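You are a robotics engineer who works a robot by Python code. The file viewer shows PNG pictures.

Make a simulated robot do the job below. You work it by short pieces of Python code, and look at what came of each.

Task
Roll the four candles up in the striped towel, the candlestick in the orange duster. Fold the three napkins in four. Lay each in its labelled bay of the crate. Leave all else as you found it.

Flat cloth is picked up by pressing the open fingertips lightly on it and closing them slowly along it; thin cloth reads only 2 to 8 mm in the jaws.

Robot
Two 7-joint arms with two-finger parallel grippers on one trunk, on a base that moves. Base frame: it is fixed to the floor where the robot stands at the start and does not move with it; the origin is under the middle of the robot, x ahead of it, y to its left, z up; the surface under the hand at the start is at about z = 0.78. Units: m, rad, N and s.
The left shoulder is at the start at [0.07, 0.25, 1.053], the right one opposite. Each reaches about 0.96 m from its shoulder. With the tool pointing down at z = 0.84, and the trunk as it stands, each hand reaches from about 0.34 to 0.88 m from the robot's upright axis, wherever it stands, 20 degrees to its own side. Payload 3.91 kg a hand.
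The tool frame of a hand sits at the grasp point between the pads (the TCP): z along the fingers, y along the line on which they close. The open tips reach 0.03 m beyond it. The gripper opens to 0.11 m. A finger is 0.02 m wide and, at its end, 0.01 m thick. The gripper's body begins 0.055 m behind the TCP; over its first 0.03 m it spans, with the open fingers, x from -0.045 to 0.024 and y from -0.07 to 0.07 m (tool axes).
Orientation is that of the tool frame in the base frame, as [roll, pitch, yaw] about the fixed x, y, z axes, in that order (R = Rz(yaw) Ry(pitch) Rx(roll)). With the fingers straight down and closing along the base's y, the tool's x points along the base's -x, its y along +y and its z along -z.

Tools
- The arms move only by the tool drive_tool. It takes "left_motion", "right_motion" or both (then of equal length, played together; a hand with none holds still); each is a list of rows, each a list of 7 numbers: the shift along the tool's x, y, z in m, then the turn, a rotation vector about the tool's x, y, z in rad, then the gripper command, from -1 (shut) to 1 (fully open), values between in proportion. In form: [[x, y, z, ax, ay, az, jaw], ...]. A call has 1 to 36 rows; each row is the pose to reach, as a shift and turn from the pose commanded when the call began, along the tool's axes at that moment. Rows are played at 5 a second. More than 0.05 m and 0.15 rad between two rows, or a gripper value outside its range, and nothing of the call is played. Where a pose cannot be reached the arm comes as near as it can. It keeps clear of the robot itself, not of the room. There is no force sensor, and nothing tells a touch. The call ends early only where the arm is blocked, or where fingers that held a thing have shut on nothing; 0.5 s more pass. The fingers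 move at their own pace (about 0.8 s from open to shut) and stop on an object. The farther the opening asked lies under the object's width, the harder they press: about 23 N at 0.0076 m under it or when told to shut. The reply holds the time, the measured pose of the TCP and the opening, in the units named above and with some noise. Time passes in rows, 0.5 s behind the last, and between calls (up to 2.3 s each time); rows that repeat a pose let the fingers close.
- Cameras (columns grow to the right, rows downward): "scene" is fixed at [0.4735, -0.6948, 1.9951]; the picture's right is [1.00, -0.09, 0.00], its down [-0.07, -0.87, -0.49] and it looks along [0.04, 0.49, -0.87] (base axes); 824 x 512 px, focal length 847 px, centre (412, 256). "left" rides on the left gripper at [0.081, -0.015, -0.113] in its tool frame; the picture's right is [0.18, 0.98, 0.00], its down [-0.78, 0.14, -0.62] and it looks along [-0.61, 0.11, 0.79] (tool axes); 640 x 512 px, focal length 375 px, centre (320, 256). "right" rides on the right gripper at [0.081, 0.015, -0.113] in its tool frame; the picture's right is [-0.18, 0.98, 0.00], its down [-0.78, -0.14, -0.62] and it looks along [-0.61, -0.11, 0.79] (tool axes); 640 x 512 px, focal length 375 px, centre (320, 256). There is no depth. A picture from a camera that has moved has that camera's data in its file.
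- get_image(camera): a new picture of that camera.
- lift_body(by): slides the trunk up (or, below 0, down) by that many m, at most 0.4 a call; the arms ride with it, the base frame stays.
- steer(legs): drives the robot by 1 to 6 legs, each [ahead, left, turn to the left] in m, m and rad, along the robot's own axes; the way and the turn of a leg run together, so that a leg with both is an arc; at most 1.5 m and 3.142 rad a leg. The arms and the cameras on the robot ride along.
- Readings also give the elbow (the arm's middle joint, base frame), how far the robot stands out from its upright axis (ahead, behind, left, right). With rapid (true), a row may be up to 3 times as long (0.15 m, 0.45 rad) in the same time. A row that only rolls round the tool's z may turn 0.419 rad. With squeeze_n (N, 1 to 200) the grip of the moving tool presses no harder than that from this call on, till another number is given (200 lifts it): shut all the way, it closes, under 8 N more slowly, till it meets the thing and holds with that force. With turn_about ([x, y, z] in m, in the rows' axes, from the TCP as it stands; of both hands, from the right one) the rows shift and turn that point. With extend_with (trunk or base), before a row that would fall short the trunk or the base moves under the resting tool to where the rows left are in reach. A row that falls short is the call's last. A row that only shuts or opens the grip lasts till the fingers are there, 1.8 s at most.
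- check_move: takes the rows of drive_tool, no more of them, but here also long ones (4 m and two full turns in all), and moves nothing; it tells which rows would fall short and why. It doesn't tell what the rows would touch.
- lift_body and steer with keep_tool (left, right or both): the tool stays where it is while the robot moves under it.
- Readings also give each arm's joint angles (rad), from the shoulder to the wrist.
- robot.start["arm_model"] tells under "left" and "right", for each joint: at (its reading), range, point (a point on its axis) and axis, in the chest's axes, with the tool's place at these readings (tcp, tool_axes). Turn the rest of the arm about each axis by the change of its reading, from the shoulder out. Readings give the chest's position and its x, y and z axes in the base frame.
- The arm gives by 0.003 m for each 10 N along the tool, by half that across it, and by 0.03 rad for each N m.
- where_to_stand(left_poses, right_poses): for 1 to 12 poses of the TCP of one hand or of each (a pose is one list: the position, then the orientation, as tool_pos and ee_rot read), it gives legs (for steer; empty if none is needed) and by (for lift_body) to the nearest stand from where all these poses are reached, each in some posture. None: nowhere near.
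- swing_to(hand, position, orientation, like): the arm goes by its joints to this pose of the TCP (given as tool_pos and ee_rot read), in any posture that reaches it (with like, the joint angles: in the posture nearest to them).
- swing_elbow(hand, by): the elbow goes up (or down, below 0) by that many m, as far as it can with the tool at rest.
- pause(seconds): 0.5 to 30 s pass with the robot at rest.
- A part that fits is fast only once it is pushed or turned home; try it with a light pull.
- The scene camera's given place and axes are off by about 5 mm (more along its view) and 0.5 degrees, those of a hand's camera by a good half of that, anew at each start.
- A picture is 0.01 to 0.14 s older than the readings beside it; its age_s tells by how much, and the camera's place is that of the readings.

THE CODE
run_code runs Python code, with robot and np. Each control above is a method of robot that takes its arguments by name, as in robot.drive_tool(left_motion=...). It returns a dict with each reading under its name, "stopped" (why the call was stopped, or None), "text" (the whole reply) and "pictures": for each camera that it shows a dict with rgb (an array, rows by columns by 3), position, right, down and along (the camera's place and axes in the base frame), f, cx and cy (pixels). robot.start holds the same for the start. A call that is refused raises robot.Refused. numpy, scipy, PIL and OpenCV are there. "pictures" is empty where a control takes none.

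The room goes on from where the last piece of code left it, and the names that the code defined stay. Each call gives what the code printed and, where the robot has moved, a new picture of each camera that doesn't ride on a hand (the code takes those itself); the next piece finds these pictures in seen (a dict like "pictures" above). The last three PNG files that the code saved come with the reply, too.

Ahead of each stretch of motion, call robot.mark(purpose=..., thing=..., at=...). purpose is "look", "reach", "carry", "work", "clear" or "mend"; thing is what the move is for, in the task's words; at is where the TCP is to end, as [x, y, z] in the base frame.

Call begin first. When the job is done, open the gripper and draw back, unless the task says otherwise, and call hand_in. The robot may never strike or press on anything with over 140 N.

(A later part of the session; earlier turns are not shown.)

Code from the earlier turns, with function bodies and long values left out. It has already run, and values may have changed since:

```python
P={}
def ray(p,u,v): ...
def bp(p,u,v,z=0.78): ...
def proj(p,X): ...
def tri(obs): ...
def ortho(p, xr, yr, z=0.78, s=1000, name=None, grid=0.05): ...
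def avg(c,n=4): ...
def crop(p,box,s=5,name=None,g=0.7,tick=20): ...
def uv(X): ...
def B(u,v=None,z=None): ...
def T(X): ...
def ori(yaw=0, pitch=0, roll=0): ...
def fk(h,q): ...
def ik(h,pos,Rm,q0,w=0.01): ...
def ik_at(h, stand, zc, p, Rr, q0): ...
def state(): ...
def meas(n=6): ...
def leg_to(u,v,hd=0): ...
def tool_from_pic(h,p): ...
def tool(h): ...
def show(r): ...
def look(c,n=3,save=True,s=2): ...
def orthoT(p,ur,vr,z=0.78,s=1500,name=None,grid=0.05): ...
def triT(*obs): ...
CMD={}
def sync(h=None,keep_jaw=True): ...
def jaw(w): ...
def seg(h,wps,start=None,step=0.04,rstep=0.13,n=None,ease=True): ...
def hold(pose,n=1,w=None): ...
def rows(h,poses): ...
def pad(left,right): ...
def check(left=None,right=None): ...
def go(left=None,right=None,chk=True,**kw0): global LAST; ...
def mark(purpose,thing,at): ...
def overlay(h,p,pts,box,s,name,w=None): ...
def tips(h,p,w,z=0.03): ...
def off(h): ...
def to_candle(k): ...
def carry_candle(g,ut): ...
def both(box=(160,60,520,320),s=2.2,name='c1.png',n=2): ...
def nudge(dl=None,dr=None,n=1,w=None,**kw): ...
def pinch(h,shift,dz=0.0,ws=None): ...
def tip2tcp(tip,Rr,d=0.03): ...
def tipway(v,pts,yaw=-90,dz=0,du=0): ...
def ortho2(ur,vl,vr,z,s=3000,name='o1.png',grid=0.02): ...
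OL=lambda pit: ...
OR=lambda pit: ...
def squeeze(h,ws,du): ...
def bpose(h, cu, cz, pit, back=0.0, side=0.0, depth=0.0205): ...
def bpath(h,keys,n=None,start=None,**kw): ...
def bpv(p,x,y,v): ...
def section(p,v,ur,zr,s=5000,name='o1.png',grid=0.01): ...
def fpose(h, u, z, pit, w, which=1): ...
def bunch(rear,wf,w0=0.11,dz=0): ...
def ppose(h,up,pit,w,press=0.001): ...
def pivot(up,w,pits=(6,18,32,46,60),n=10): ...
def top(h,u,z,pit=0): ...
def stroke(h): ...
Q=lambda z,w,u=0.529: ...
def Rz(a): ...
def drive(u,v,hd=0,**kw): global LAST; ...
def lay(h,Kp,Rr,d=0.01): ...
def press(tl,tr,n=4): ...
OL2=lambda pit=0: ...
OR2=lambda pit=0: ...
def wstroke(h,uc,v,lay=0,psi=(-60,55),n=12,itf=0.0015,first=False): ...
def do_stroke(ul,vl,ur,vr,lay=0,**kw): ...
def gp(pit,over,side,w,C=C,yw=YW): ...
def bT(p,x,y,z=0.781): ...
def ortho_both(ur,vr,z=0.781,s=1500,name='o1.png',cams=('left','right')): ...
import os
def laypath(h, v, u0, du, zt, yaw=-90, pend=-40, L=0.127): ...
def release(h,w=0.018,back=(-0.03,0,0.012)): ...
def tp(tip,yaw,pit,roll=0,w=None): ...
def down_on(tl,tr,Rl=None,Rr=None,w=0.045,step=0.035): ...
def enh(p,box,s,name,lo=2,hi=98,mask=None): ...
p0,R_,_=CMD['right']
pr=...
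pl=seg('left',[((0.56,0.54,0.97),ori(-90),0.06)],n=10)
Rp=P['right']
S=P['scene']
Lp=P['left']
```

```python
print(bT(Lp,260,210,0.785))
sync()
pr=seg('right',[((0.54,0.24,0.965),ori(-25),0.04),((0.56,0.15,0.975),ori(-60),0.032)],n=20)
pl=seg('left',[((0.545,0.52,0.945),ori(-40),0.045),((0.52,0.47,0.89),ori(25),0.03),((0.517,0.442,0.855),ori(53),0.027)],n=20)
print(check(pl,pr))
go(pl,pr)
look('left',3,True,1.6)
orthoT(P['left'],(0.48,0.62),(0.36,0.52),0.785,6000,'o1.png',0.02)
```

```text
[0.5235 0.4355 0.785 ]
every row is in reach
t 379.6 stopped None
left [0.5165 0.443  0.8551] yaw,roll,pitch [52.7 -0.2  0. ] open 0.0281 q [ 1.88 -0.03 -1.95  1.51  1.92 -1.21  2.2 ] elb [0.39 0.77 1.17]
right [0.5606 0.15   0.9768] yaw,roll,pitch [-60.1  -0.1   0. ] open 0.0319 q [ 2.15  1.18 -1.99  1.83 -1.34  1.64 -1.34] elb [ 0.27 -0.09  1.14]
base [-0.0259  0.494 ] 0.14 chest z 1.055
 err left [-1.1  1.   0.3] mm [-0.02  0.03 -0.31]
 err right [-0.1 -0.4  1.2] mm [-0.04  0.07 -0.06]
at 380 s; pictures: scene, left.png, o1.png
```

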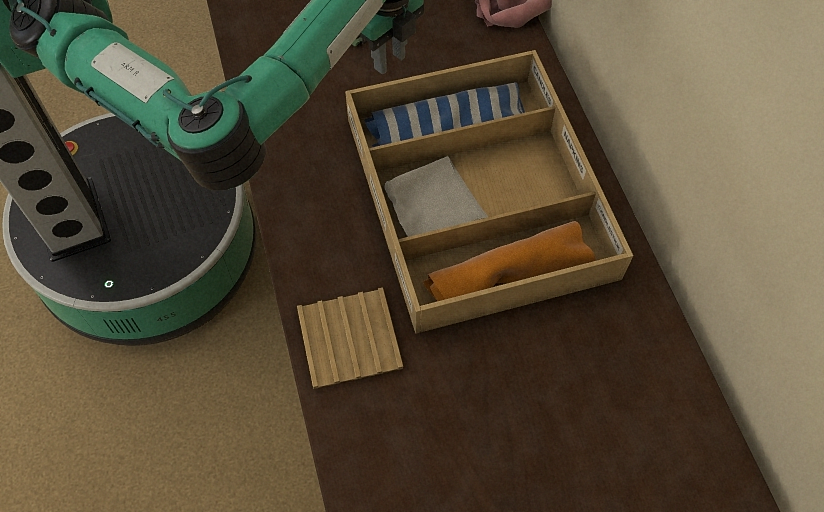

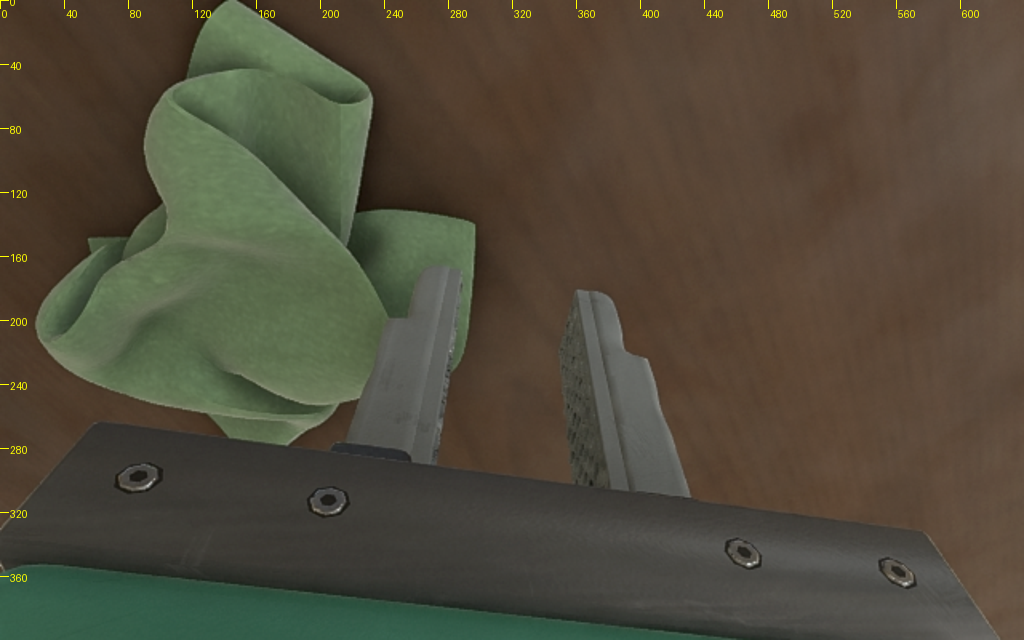

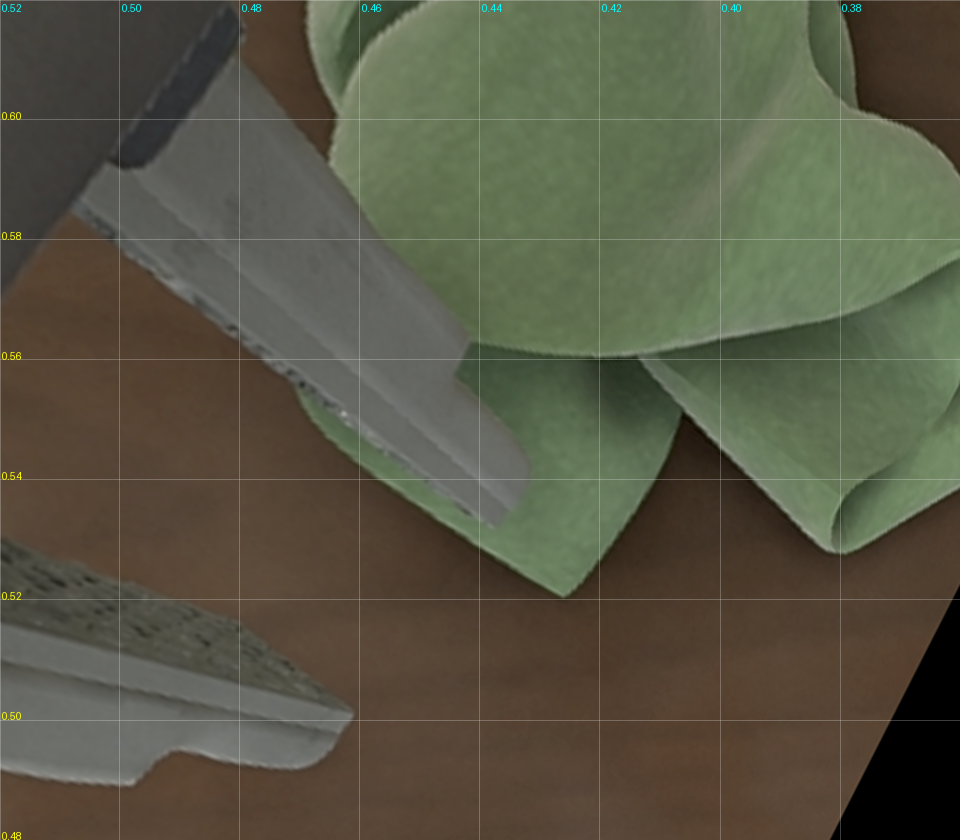

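```python
sync('left');CMD['left'][2]=0.028
nn=np.array([0.84,-0.54,0]);t=np.array([0.5325,0.435,0.8125])
pl=seg('left',[(t-nn*0.016+[0,0,0.016],ori(56)),(t-nn*0.006+[0,0,0.009],),(t+[0,0,0.006],)],n=6)
pl+=seg('left',[(t,)],start=pl[-1],n=2,ease=False)
go(pl,None)
e=off('left')[2];print(e)
look('left',2,True,1.6)
```

```text
t 381.5 stopped None
left [0.5332 0.4346 0.8143] yaw,roll,pitch [56.3 -0.2 -0.1] open 0.0281 q [ 1.8  -0.07 -1.99  1.43  1.88 -1.18  2.23] elb [0.4  0.76 1.14]
right [0.5602 0.1501 0.9767] yaw,roll,pitch [-60.1  -0.1   0. ] open 0.0319 q [ 2.15  1.18 -1.99  1.83 -1.34  1.64 -1.34] elb [ 0.27 -0.09  1.14]
base [-0.0259  0.494 ] 0.14 chest z 1.0551
 err left [ 0.1 -0.   2. ] mm [-0.05 -0.12  0.23]
 err right [-0.4 -0.4  1.2] mm [-0.08  0.06 -0.01]
0.0020029504056585656
at 381 s; pictures: scene, left.png
```

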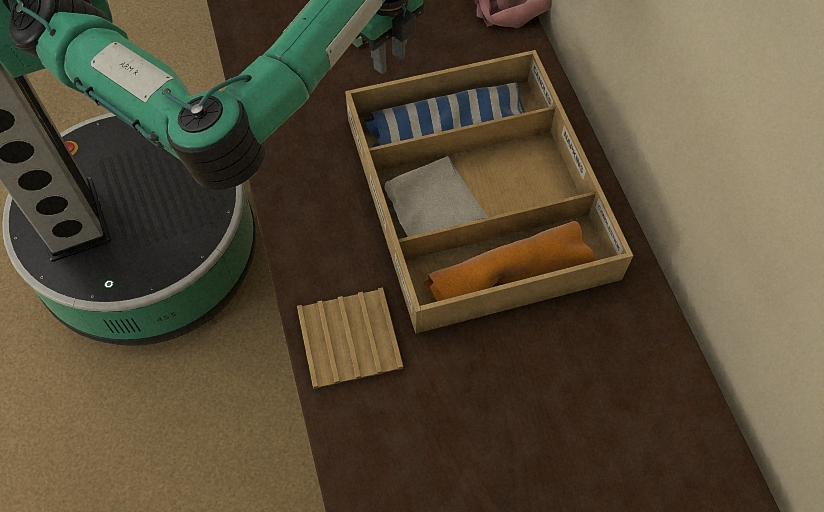

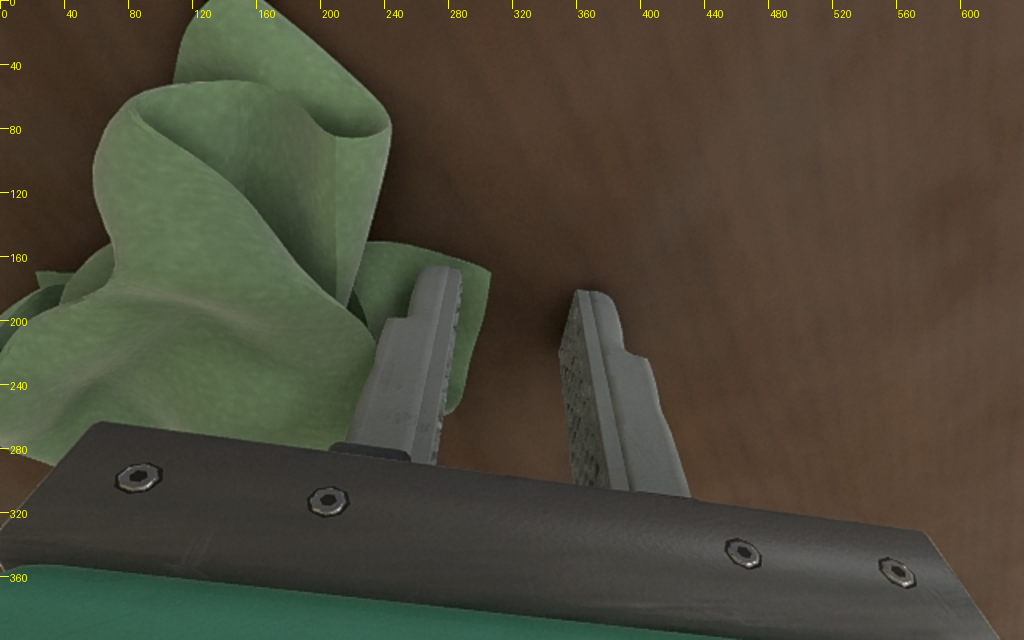

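```python
p0=CMD['left'][0].copy()
d=-nn*0.028+np.array([0,0.012,0])
pl=seg('left',[(p0+d+[0,0,0.0006],)],n=5)
p1=pl[-1][0]
pl+=seg('left',[(p1+[0,0,0.008],)],start=pl[-1],n=1)+seg('left',[(p1+nn*0.013+[0,0,0.008],)],start=[p1+[0,0,0.008],CMD['left'][1],0.028],n=2)
go(pl,None)
look('left',2,True,1.6)
```

```text
t 383.4 stopped None
left [0.5205 0.455  0.8209] yaw,roll,pitch [56.2 -0.   0.1] open 0.0281 q [ 1.83 -0.02 -2.    1.52  1.88 -1.17  2.26] elb [0.4  0.78 1.15]
right [0.5608 0.1499 0.9763] yaw,roll,pitch [-60.1  -0.2   0.1] open 0.0319 q [ 2.15  1.18 -1.99  1.83 -1.34  1.64 -1.34] elb [ 0.27 -0.09  1.14]
base [-0.0259  0.494 ] 0.14 chest z 1.0555
 err left [ 0.1  0.  -0.1] mm [0.1  0.17 0.18]
 err right [ 0.1 -0.5  0.7] mm [-0.07  0.1  -0.01]
at 383 s; pictures: scene, left.png
```

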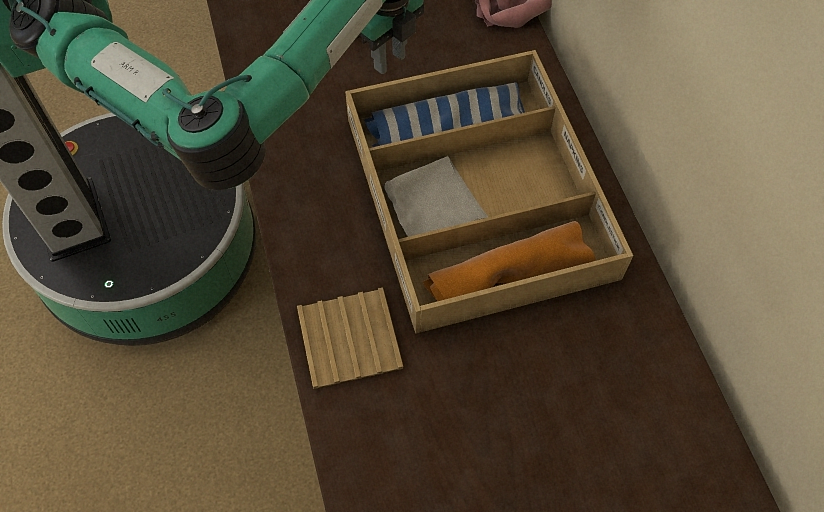

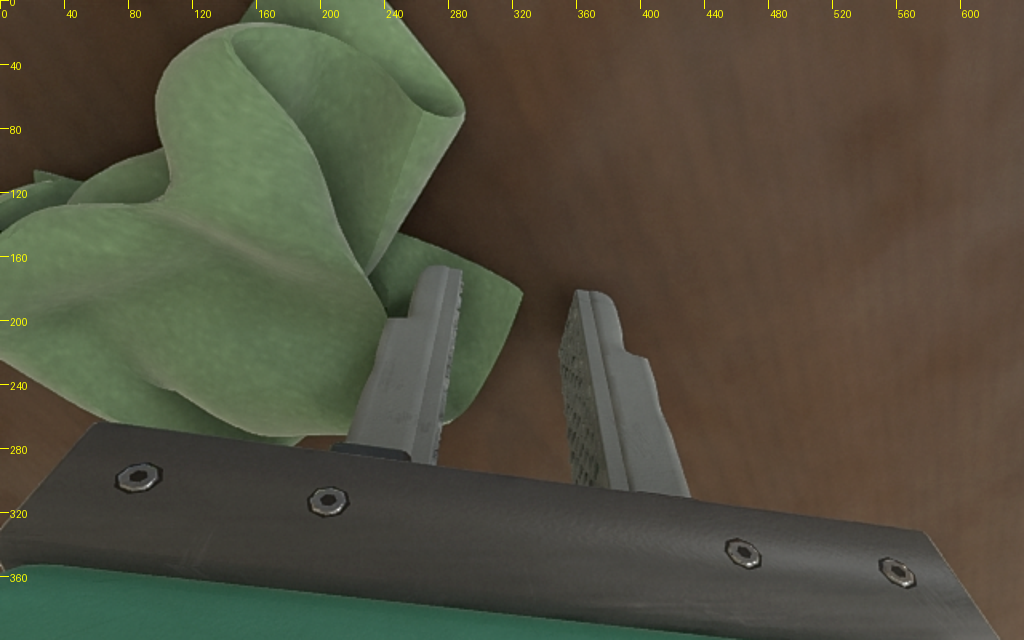

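```python
t=CMD['left'][0].copy();t[2]=0.8127
go(seg('left',[(t,)],n=2,ease=False),None)
e=off('left')[2];print(e)
go(pinch('left',nn*0.012,e-0.0014,ws=[0.024,0.02,0.016,0.012,0,0]),None,squeeze_n=25)
look('left',2,True,1.6)
```

```text
t 384.0 stopped None
left [0.5204 0.4551 0.8147] yaw,roll,pitch [56.2 -0.1 -0. ] open 0.0281 q [ 1.82 -0.02 -2.    1.51  1.87 -1.16  2.26] elb [0.4  0.78 1.15]
right [0.5602 0.1501 0.9768] yaw,roll,pitch [-60.1  -0.1   0. ] open 0.0319 q [ 2.15  1.18 -1.99  1.83 -1.34  1.64 -1.34] elb [ 0.27 -0.09  1.14]
base [-0.0259  0.494 ] 0.14 chest z 1.0557
 err left [-0.3  0.2  1.9] mm [ 0.04 -0.02  0.18]
 err right [-0.4 -0.4  1.3] mm [-0.08  0.07 -0.01]
0.0018592293117590808
t 385.7 stopped None
left [0.5293 0.4493 0.8145] yaw,roll,pitch [56.2 -0.  -0.2] open 0.0023 q [ 1.81 -0.04 -2.    1.47  1.87 -1.18  2.24] elb [0.4  0.77 1.14]
right [0.5603 0.1504 0.9767] yaw,roll,pitch [-60.1  -0.1   0. ] open 0.0319 q [ 2.15  1.18 -1.99  1.83 -1.34  1.64 -1.34] elb [ 0.27 -0.09  1.14]
base [-0.0259  0.494 ] 0.14 chest z 1.0556
 err left [-0.   0.3  1.6] mm [ 0.16 -0.21  0.17]
 err right [-0.4 -0.1  1.2] mm [-0.08  0.09 -0.02]
at 386 s; pictures: scene, left.png
```

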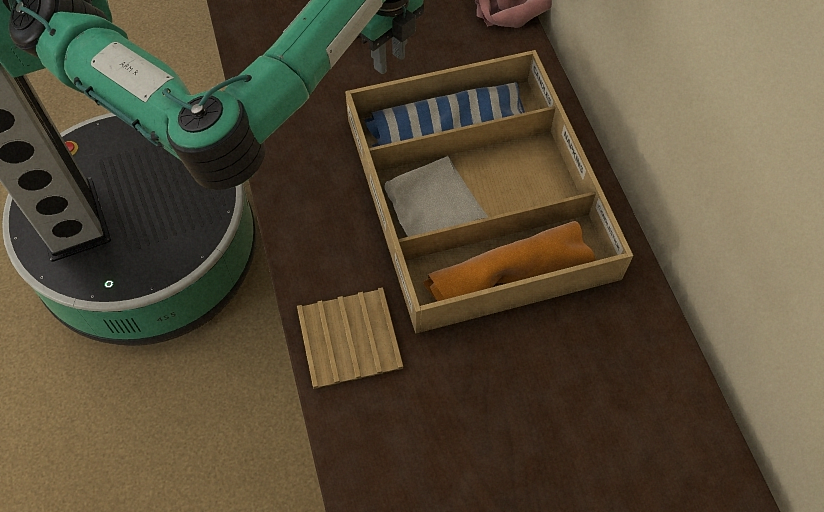

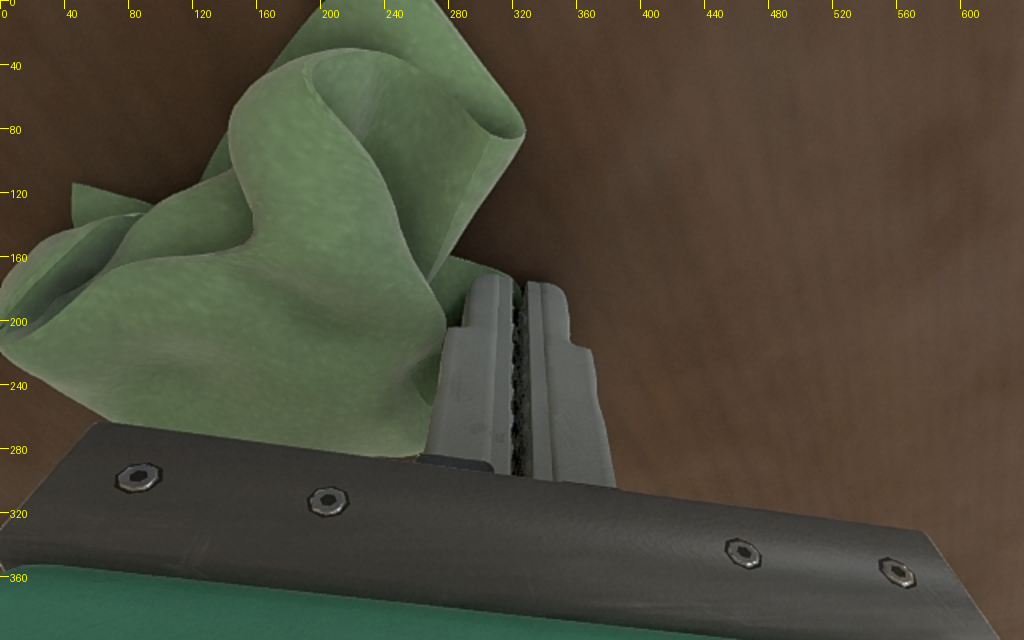

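```python
pl=seg('left',[((0.53,0.455,0.86),ori(45)),((0.535,0.47,0.94),ori(-10)),((0.54,0.51,0.995),ori(-60)),((0.54,0.55,0.985),ori(-90))],n=22)
pr=hold(CMD['right'],10)+seg('right',[((0.52,0.29,0.945),ori(-20),0.032)],n=12)
go(pl,pr)
look('left',3,False);look('right',3,False)
both((0,0,640,380),1.2)
look('scene',3,False);crop(P['scene'],(280,0,440,70),8,'scene.png',g=0.8,tick=20)
```

```text
t 390.5 stopped None
left [0.5397 0.55   0.9843] yaw,roll,pitch [-89.8  -0.1   0. ] open 0.0023 q [ 1.86  0.26 -1.63  1.57  1.84 -1.58 -0.4 ] elb [0.37 0.88 1.16]
right [0.5203 0.2901 0.9456] yaw,roll,pitch [-20.2  -0.4  -0.1] open 0.0319 q [ 2.04  0.98 -1.92  2.02 -1.33  1.51 -1.66] elb [ 0.34 -0.03  1.16]
base [-0.0259  0.494 ] 0.14 chest z 1.0563
 err left [-0.3 -0.5 -1.1] mm [0.   0.03 0.29]
 err right [ 0.1 -0.4  0.1] mm [-0.27 -0.03 -0.18]
at 391 s; pictures: scene, c1.png, scene.png
```

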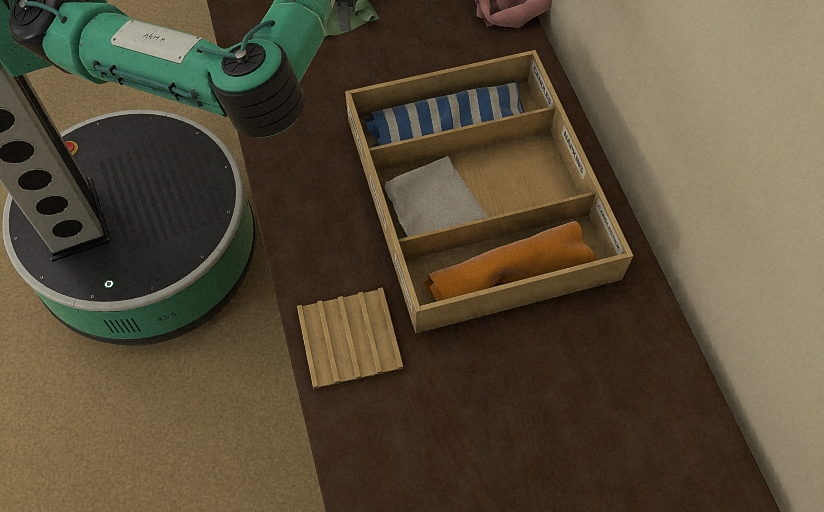

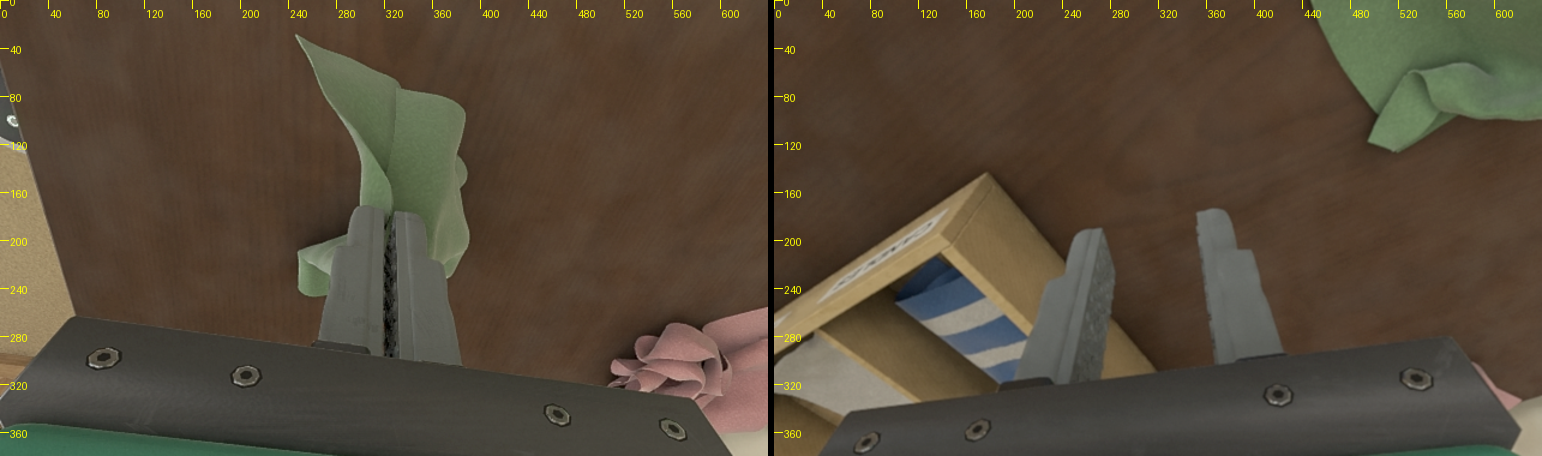

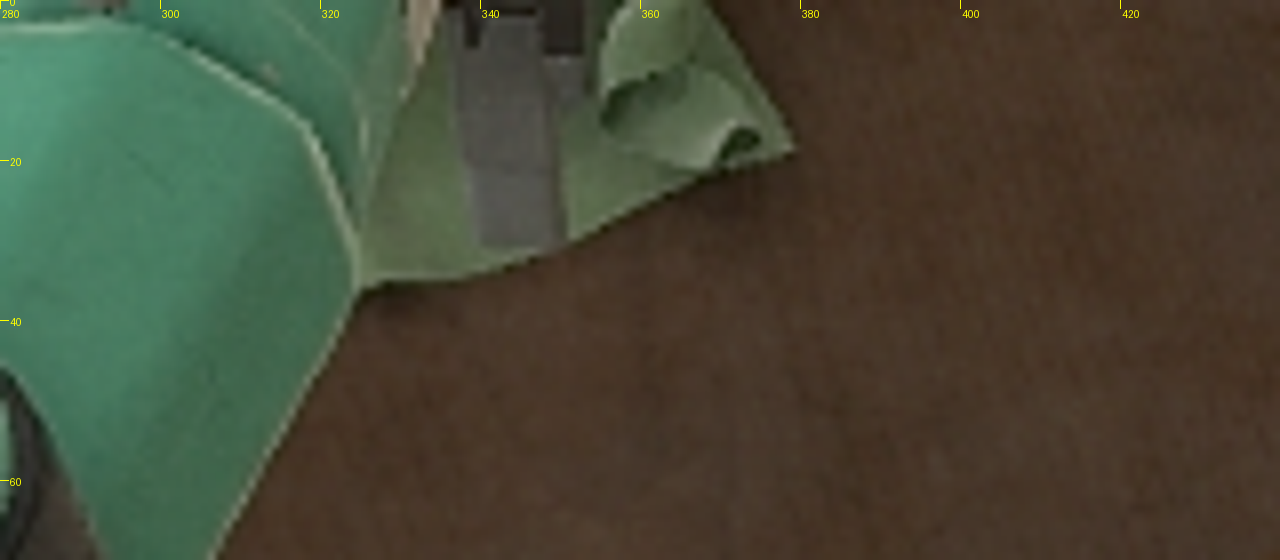

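```python
pl=seg('left',[((0.55,0.62,0.95),ori(-90)),((0.565,0.69,0.89),ori(-90))],n=11)
pr=seg('right',[((0.565,0.41,0.915),ori(-75),0.035)],n=11)
go(pl,pr)
look('left',3,False);look('right',3,False)
both((0,0,640,380),1.2)
ortho_both((0.38,0.68),(0.34,0.74),z=0.787,s=2000);os.remove('_t.png')
look('scene',3,False);crop(P['scene'],(280,0,440,70),8,'scene.png',g=0.8,tick=20)
```

```text
t 394.4 stopped None
left [0.5649 0.6894 0.8894] yaw,roll,pitch [-89.6  -0.2  -0. ] open 0.0023 q [ 1.73  0.53 -1.72  1.64  1.7  -1.49 -0.6 ] elb [0.33 0.98 1.11]
right [0.5655 0.4107 0.9158] yaw,roll,pitch [-74.9  -0.5  -0. ] open 0.0348 q [ 1.99  0.63 -1.98  1.81 -1.28  1.35 -0.62] elb [0.42 0.08 1.18]
base [-0.0259  0.494 ] 0.14 chest z 1.0563
 err left [-0.2 -1.2 -1. ] mm [-0.09  0.02  0.35]
 err right [-0.   0.   0.1] mm [-0.42 -0.05  0.14]
at 394 s; pictures: scene, c1.png, o1.png, scene.png
```

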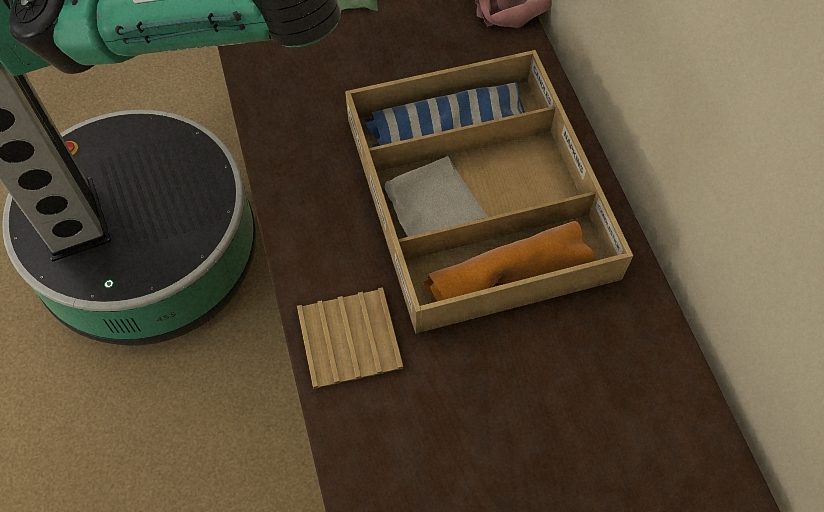

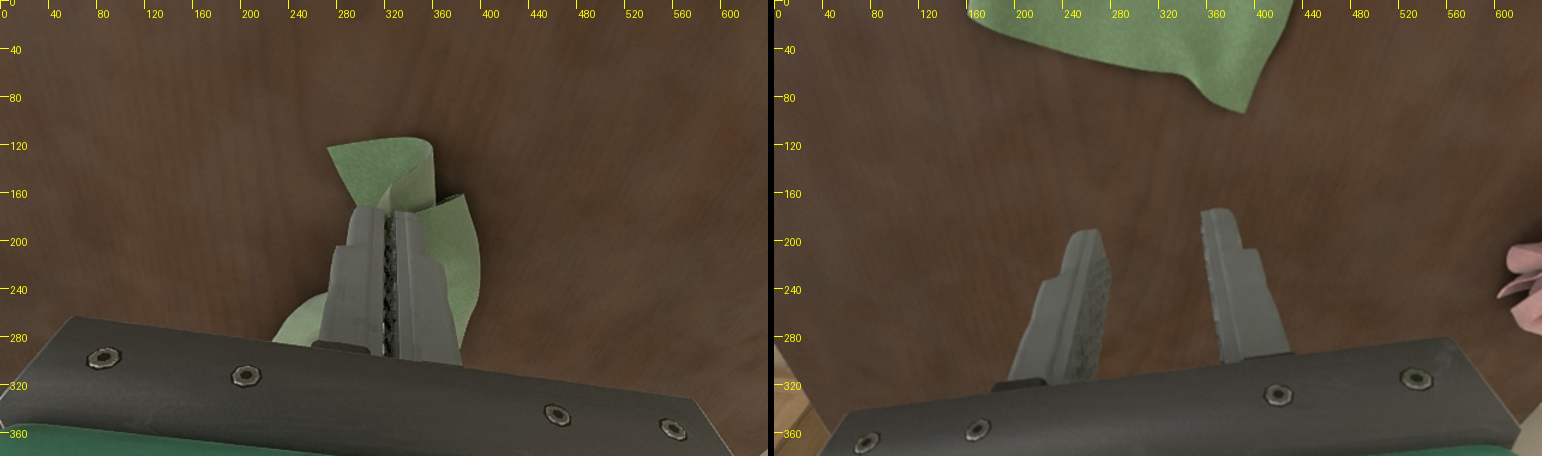

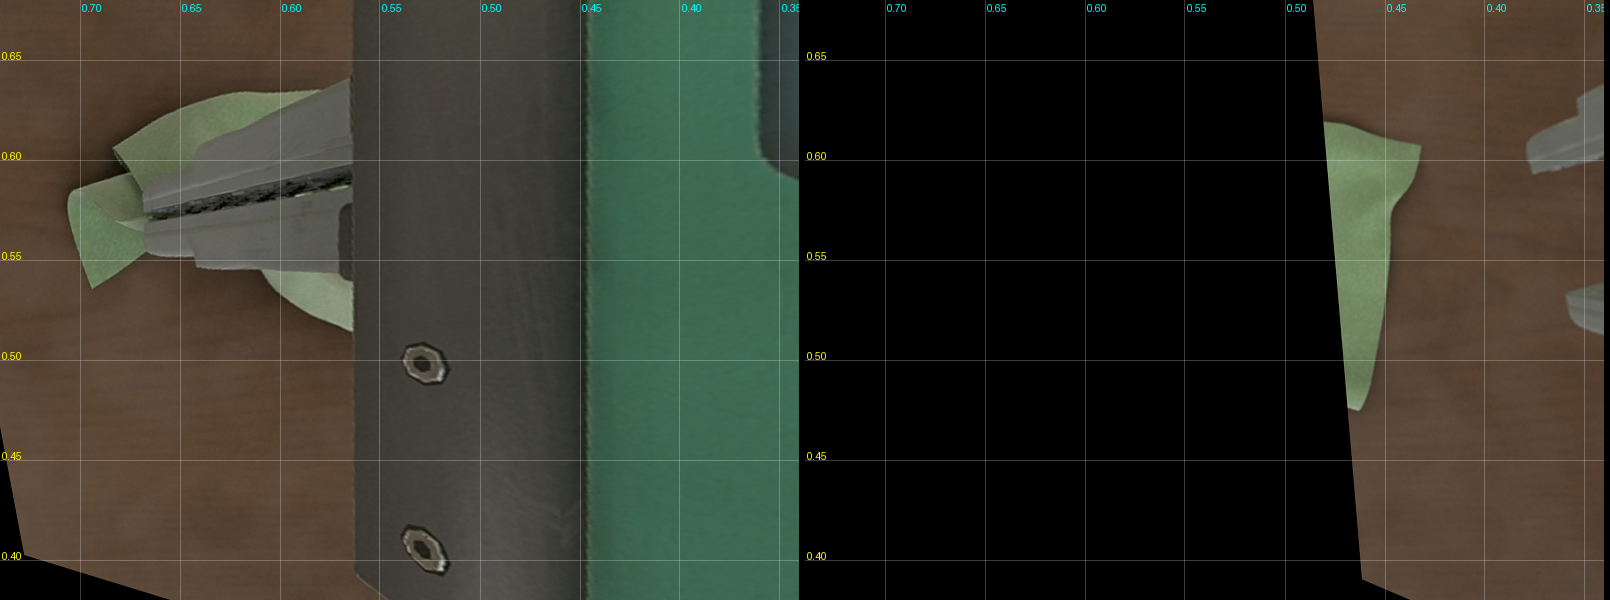

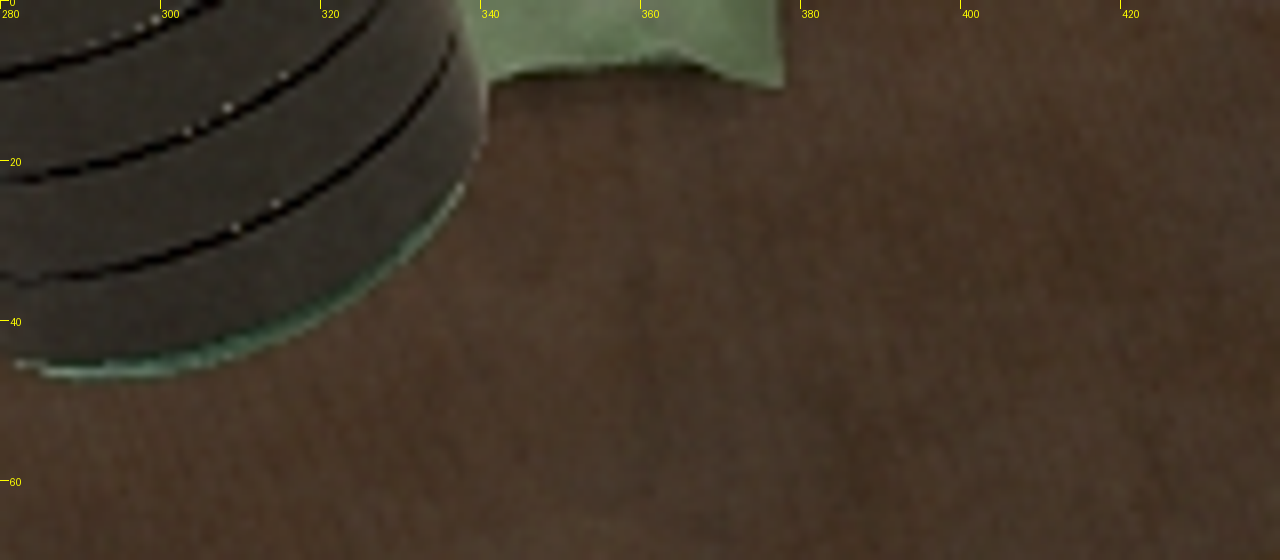

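```python
pr=seg('right',[((0.495,0.478,0.895),ori(-90),0.035)],step=0.03)
go(None,pr)
look('right',4,True,1.6)
orthoT(P['right'],(0.42,0.66),(0.40,0.60),0.787,4000,'o1.png',0.02)
look('scene',3,False);crop(P['scene'],(280,0,440,70),8,'scene.png',g=0.8,tick=20)
```

```text
t 395.9 stopped None
left [0.5648 0.6896 0.8894] yaw,roll,pitch [-89.6  -0.2  -0. ] open 0.0023 q [ 1.73  0.53 -1.72  1.64  1.7  -1.49 -0.6 ] elb [0.33 0.98 1.11]
right [0.4952 0.4792 0.8949] yaw,roll,pitch [-89.9  -0.4  -0.1] open 0.0348 q [ 1.99  0.49 -1.99  1.94 -1.29  1.26 -0.11] elb [0.43 0.13 1.2 ]
base [-0.0259  0.494 ] 0.14 chest z 1.0548
 err left [-0.3 -1.  -1. ] mm [-0.11  0.02  0.33]
 err right [-0.6  0.7 -0.5] mm [-0.34 -0.03  0.12]
at 396 s; pictures: scene, right.png, o1.png, scene.png
```

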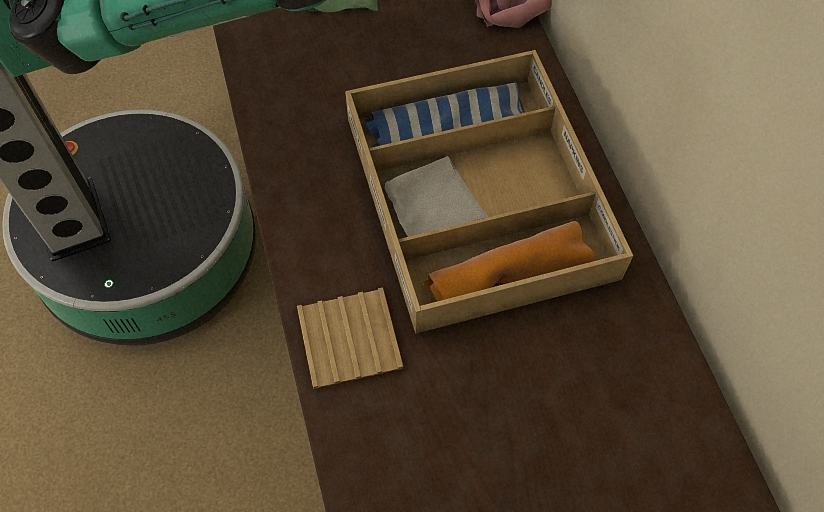

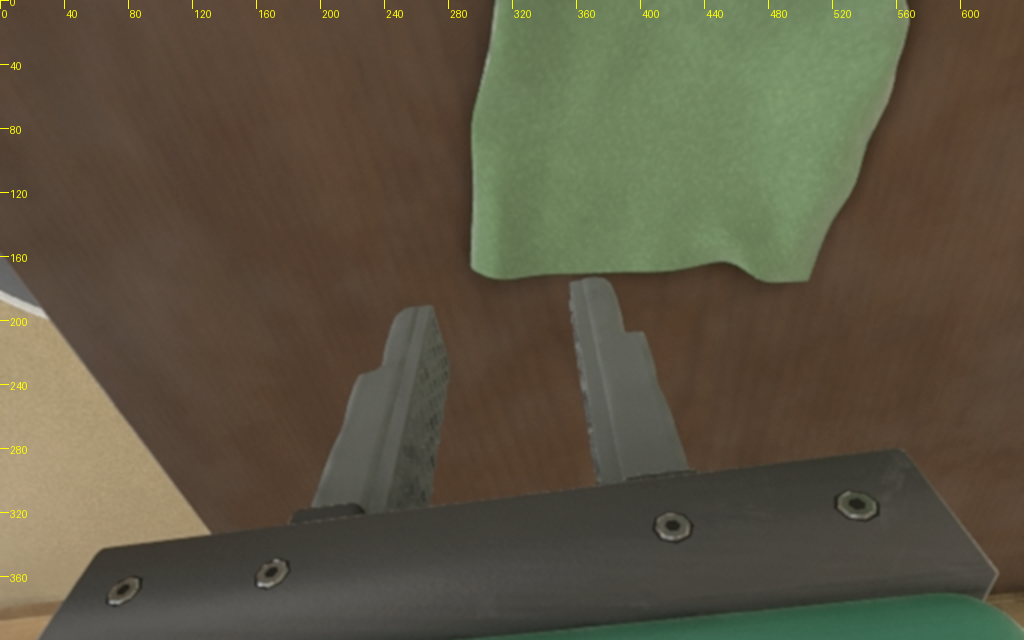

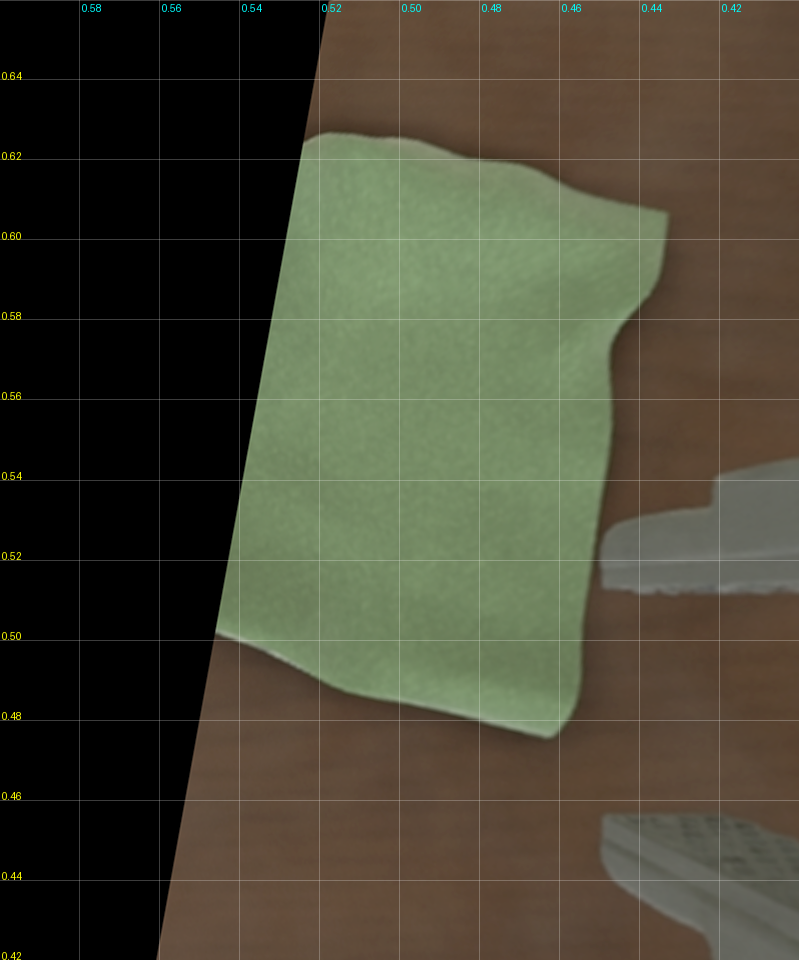

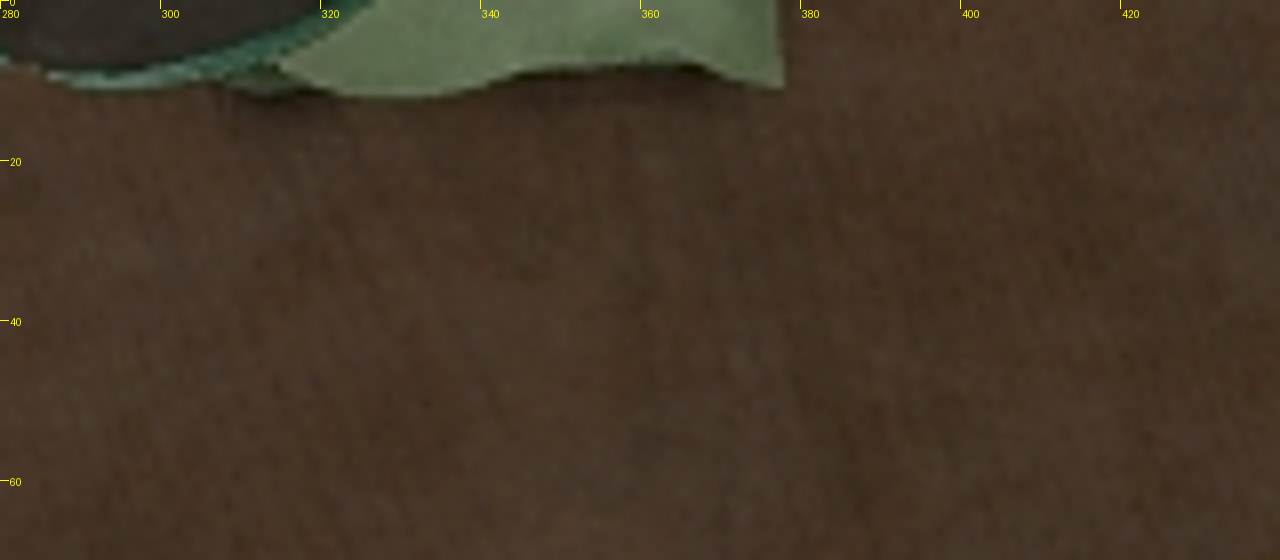

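```python
sync('right');CMD['right'][2]=0.035
e=down_on(None,(0.491,0.480,0.8105),None,ori(-103),w=0.032,step=0.025)[1];print(e)
n2=np.array([0.975,-0.22,0])
go(None,pinch('right',n2*0.010,e-0.0014,ws=[0.027,0.022,0.017,0.013,0,0]),squeeze_n=25)
both((100,0,560,340),1.6)
```

```text
t 397.6 stopped None
left [0.5645 0.6897 0.8897] yaw,roll,pitch [-89.6  -0.2  -0. ] open 0.0023 q [ 1.73  0.53 -1.72  1.64  1.7  -1.49 -0.6 ] elb [0.33 0.98 1.11]
right [0.4915 0.4808 0.8127] yaw,roll,pitch [-102.9    0.3    0. ] open 0.0319 q [ 1.89  0.46 -2.08  1.94 -1.43  1.13  0.17] elb [0.45 0.15 1.16]
base [-0.0259  0.494 ] 0.14 chest z 1.055
 err left [-0.6 -0.9 -0.7] mm [-0.11 -0.01  0.34]
 err right [-0.3  0.4  1.8] mm [0.36 0.06 0.12]
0.001769310685390657
t 399.0 stopped None
left [0.5646 0.6898 0.8895] yaw,roll,pitch [-89.6  -0.2  -0. ] open 0.0023 q [ 1.73  0.53 -1.72  1.64  1.7  -1.49 -0.6 ] elb [0.33 0.98 1.11]
right [0.5009 0.4787 0.8128] yaw,roll,pitch [-103.     0.1    0.1] open 0.002 q [ 1.88  0.46 -2.08  1.92 -1.42  1.13  0.15] elb [0.45 0.14 1.16]
base [-0.0259  0.494 ] 0.14 chest z 1.0549
 err left [-0.5 -0.8 -0.9] mm [-0.12  0.    0.33]
 err right [0.1 0.7 1.3] mm [0.21 0.12 0.08]
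at 399 s; pictures: scene, c1.png
```

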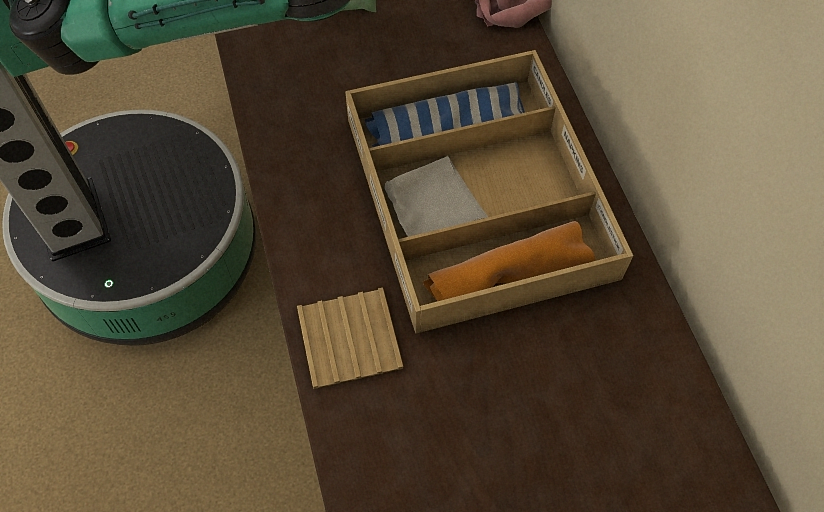

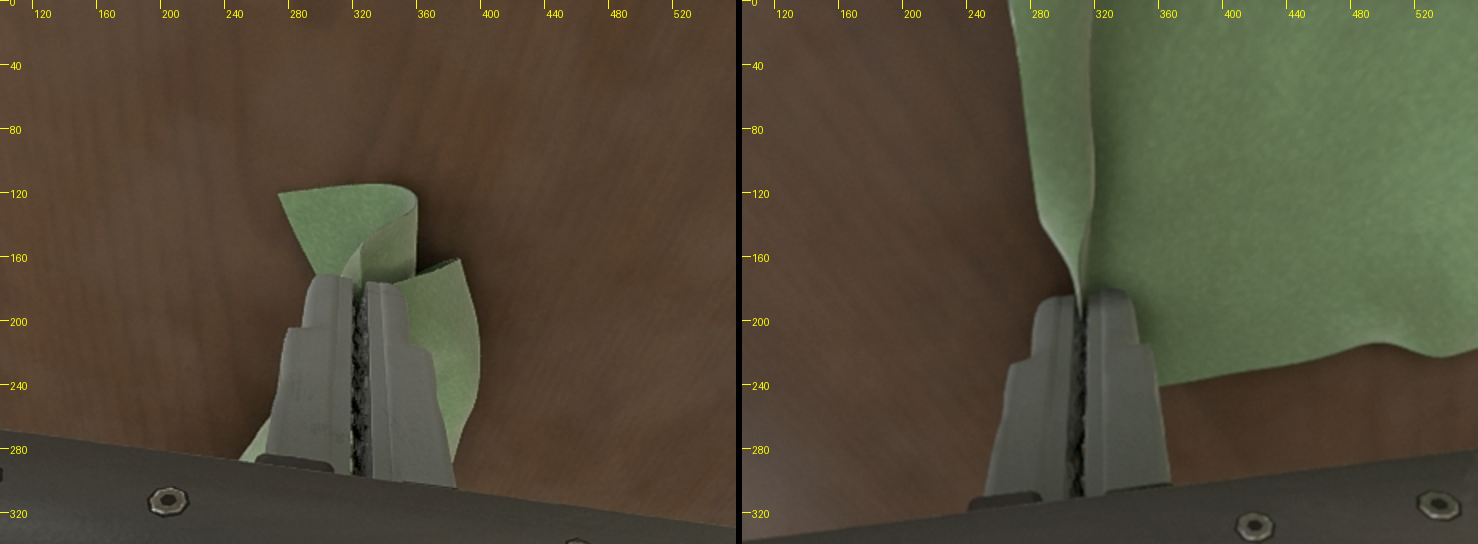

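```python
vr=0.292;vl=vr+0.241
pr=seg('right',[tp((0.52,0.465,0.85),-98,0),tp((0.57,0.43,0.935),-90,-2),tp((0.66,0.34,0.945),-90,-8),tp((0.72,vr,0.94),-90,-14)],n=17)
L0=CMD['left'];pl=[]
for i,q in enumerate(pr):
    f=min(1,(i+1)/7);f=f*f*(3-2*f)
    d0=L0[0]-CMD['right'][0];d1=np.array([0.005,0.241,0.002])
    d=d0*(1-f)+d1*f;d=d/np.linalg.norm(d)*(np.linalg.norm(d0)*(1-f)+np.linalg.norm(d1)*f)
    pit=-14*max(0,(i-5)/11)
    pl.append([q[0]+d,ori(-90,pit),0.0])
print([round(float(np.linalg.norm(a[0]-b[0])),3) for a,b in zip(pl,pr)])
go(pl,pr)
both((0,0,640,380),1.2)
look('scene',4,False);crop(P['scene'],(390,0,510,70),9,'scene.png',g=0.8,tick=10)
```

```text
[0.236, 0.237, 0.238, 0.239, 0.24, 0.241, 0.241, 0.241, 0.241, 0.241, 0.241, 0.241, 0.241, 0.241, 0.241, 0.241, 0.241]
t 403.5 stopped None
left [0.7176 0.5338 0.9708] yaw,roll,pitch [-89.8  -0.2 -14. ] open 0.0023 q [ 1.79  0.02 -1.68  0.98  1.63 -1.43 -0.74] elb [0.4  0.79 1.14]
right [0.7132 0.2909 0.9692] yaw,roll,pitch [-90.    0.1 -14.1] open 0.002 q [ 2.02  0.74 -2.01  1.5  -1.42  1.31 -0.74] elb [0.39 0.04 1.18]
base [-0.0259  0.494 ] 0.14 chest z 1.0554
 err left [-0.4  0.  -0.3] mm [-0.17 -0.02  0.16]
 err right [-0.2 -1.3 -0.5] mm [ 0.17 -0.07  0.02]
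at 405 s; pictures: scene, c1.png, scene.png
```

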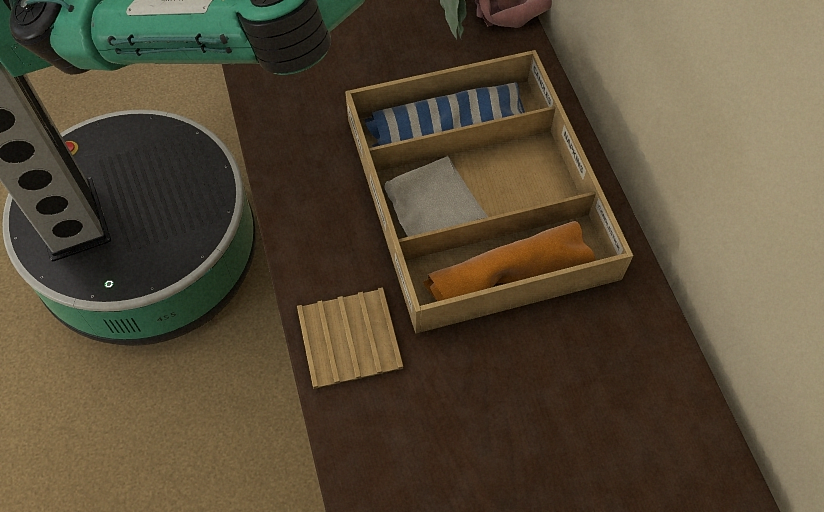

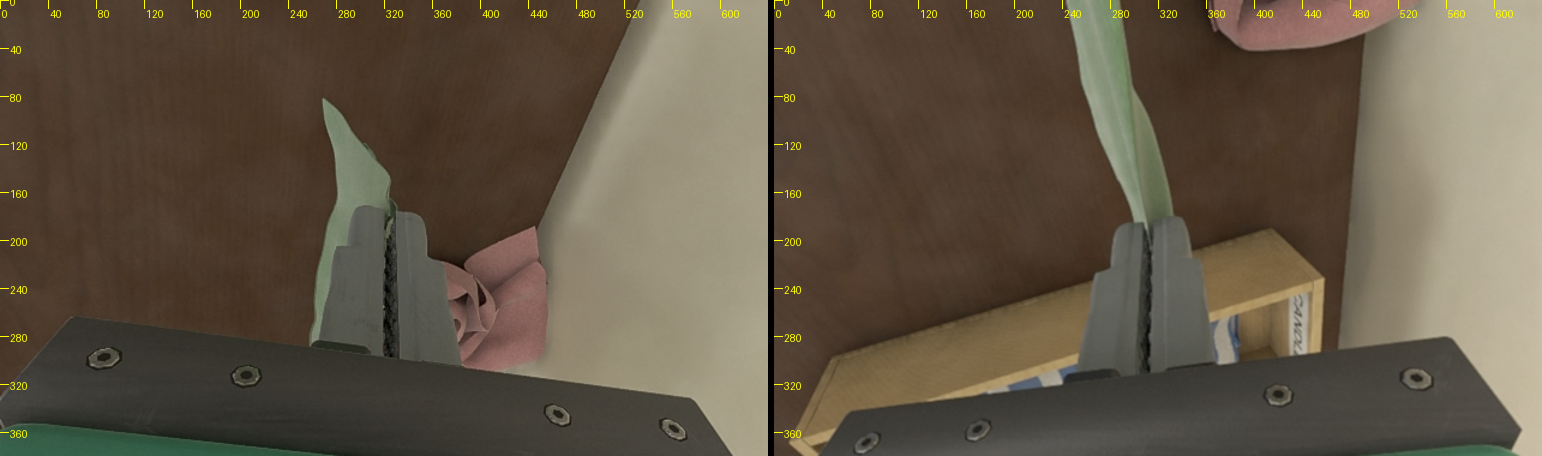

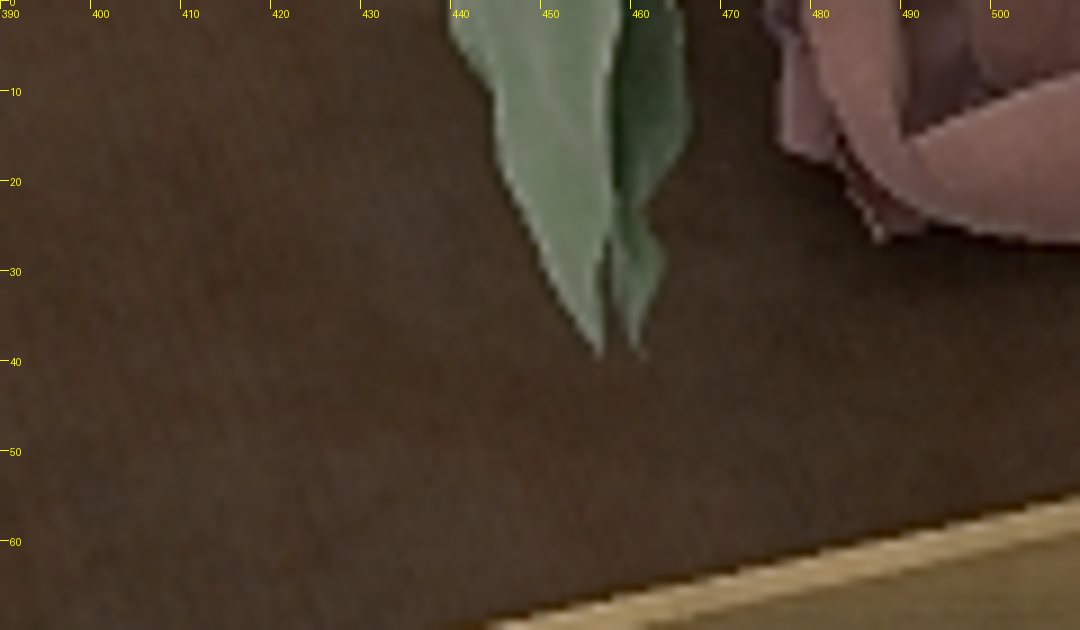

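```python
pts=[(0.705,0.907,-17),(0.665,0.892,-22),(0.617,0.866,-28),(0.572,0.825,-34),(0.542,0.799,-38),(0.528,0.7935,-38)]
wl=tipway(vl,pts,-90,0.0022,0.005);wr=tipway(vr,pts,-90,0,0)
pl=seg('left',wl,n=14);pr=seg('right',wr,n=14)
go(pl,pr)
both((0,0,640,380),1.2)
look('scene',4,False);crop(P['scene'],(300,0,500,100),5,'scene.png',g=0.8,tick=20)
```

```text
t 408.0 stopped None
left [0.5144 0.5331 0.8192] yaw,roll,pitch [-90.   -0.1 -37.7] open 0.0023 q [ 1.72  0.24 -1.95  2.    0.87 -1.3   0.26] elb [0.39 0.88 1.11]
right [0.5097 0.2913 0.8179] yaw,roll,pitch [-90.2   0.1 -38. ] open 0.002 q [ 1.83  1.05 -2.17  2.38 -2.47  1.23  0.15] elb [ 0.33 -0.05  1.1 ]
base [-0.0259  0.494 ] 0.14 chest z 1.0552
 err left [-0.3 -0.5 -0.2] mm [-0.02  0.3  -0.04]
 err right [-0.5 -1.1  0.1] mm [ 0.29  0.01 -0.06]
at 408 s; pictures: scene, c1.png, scene.png
```

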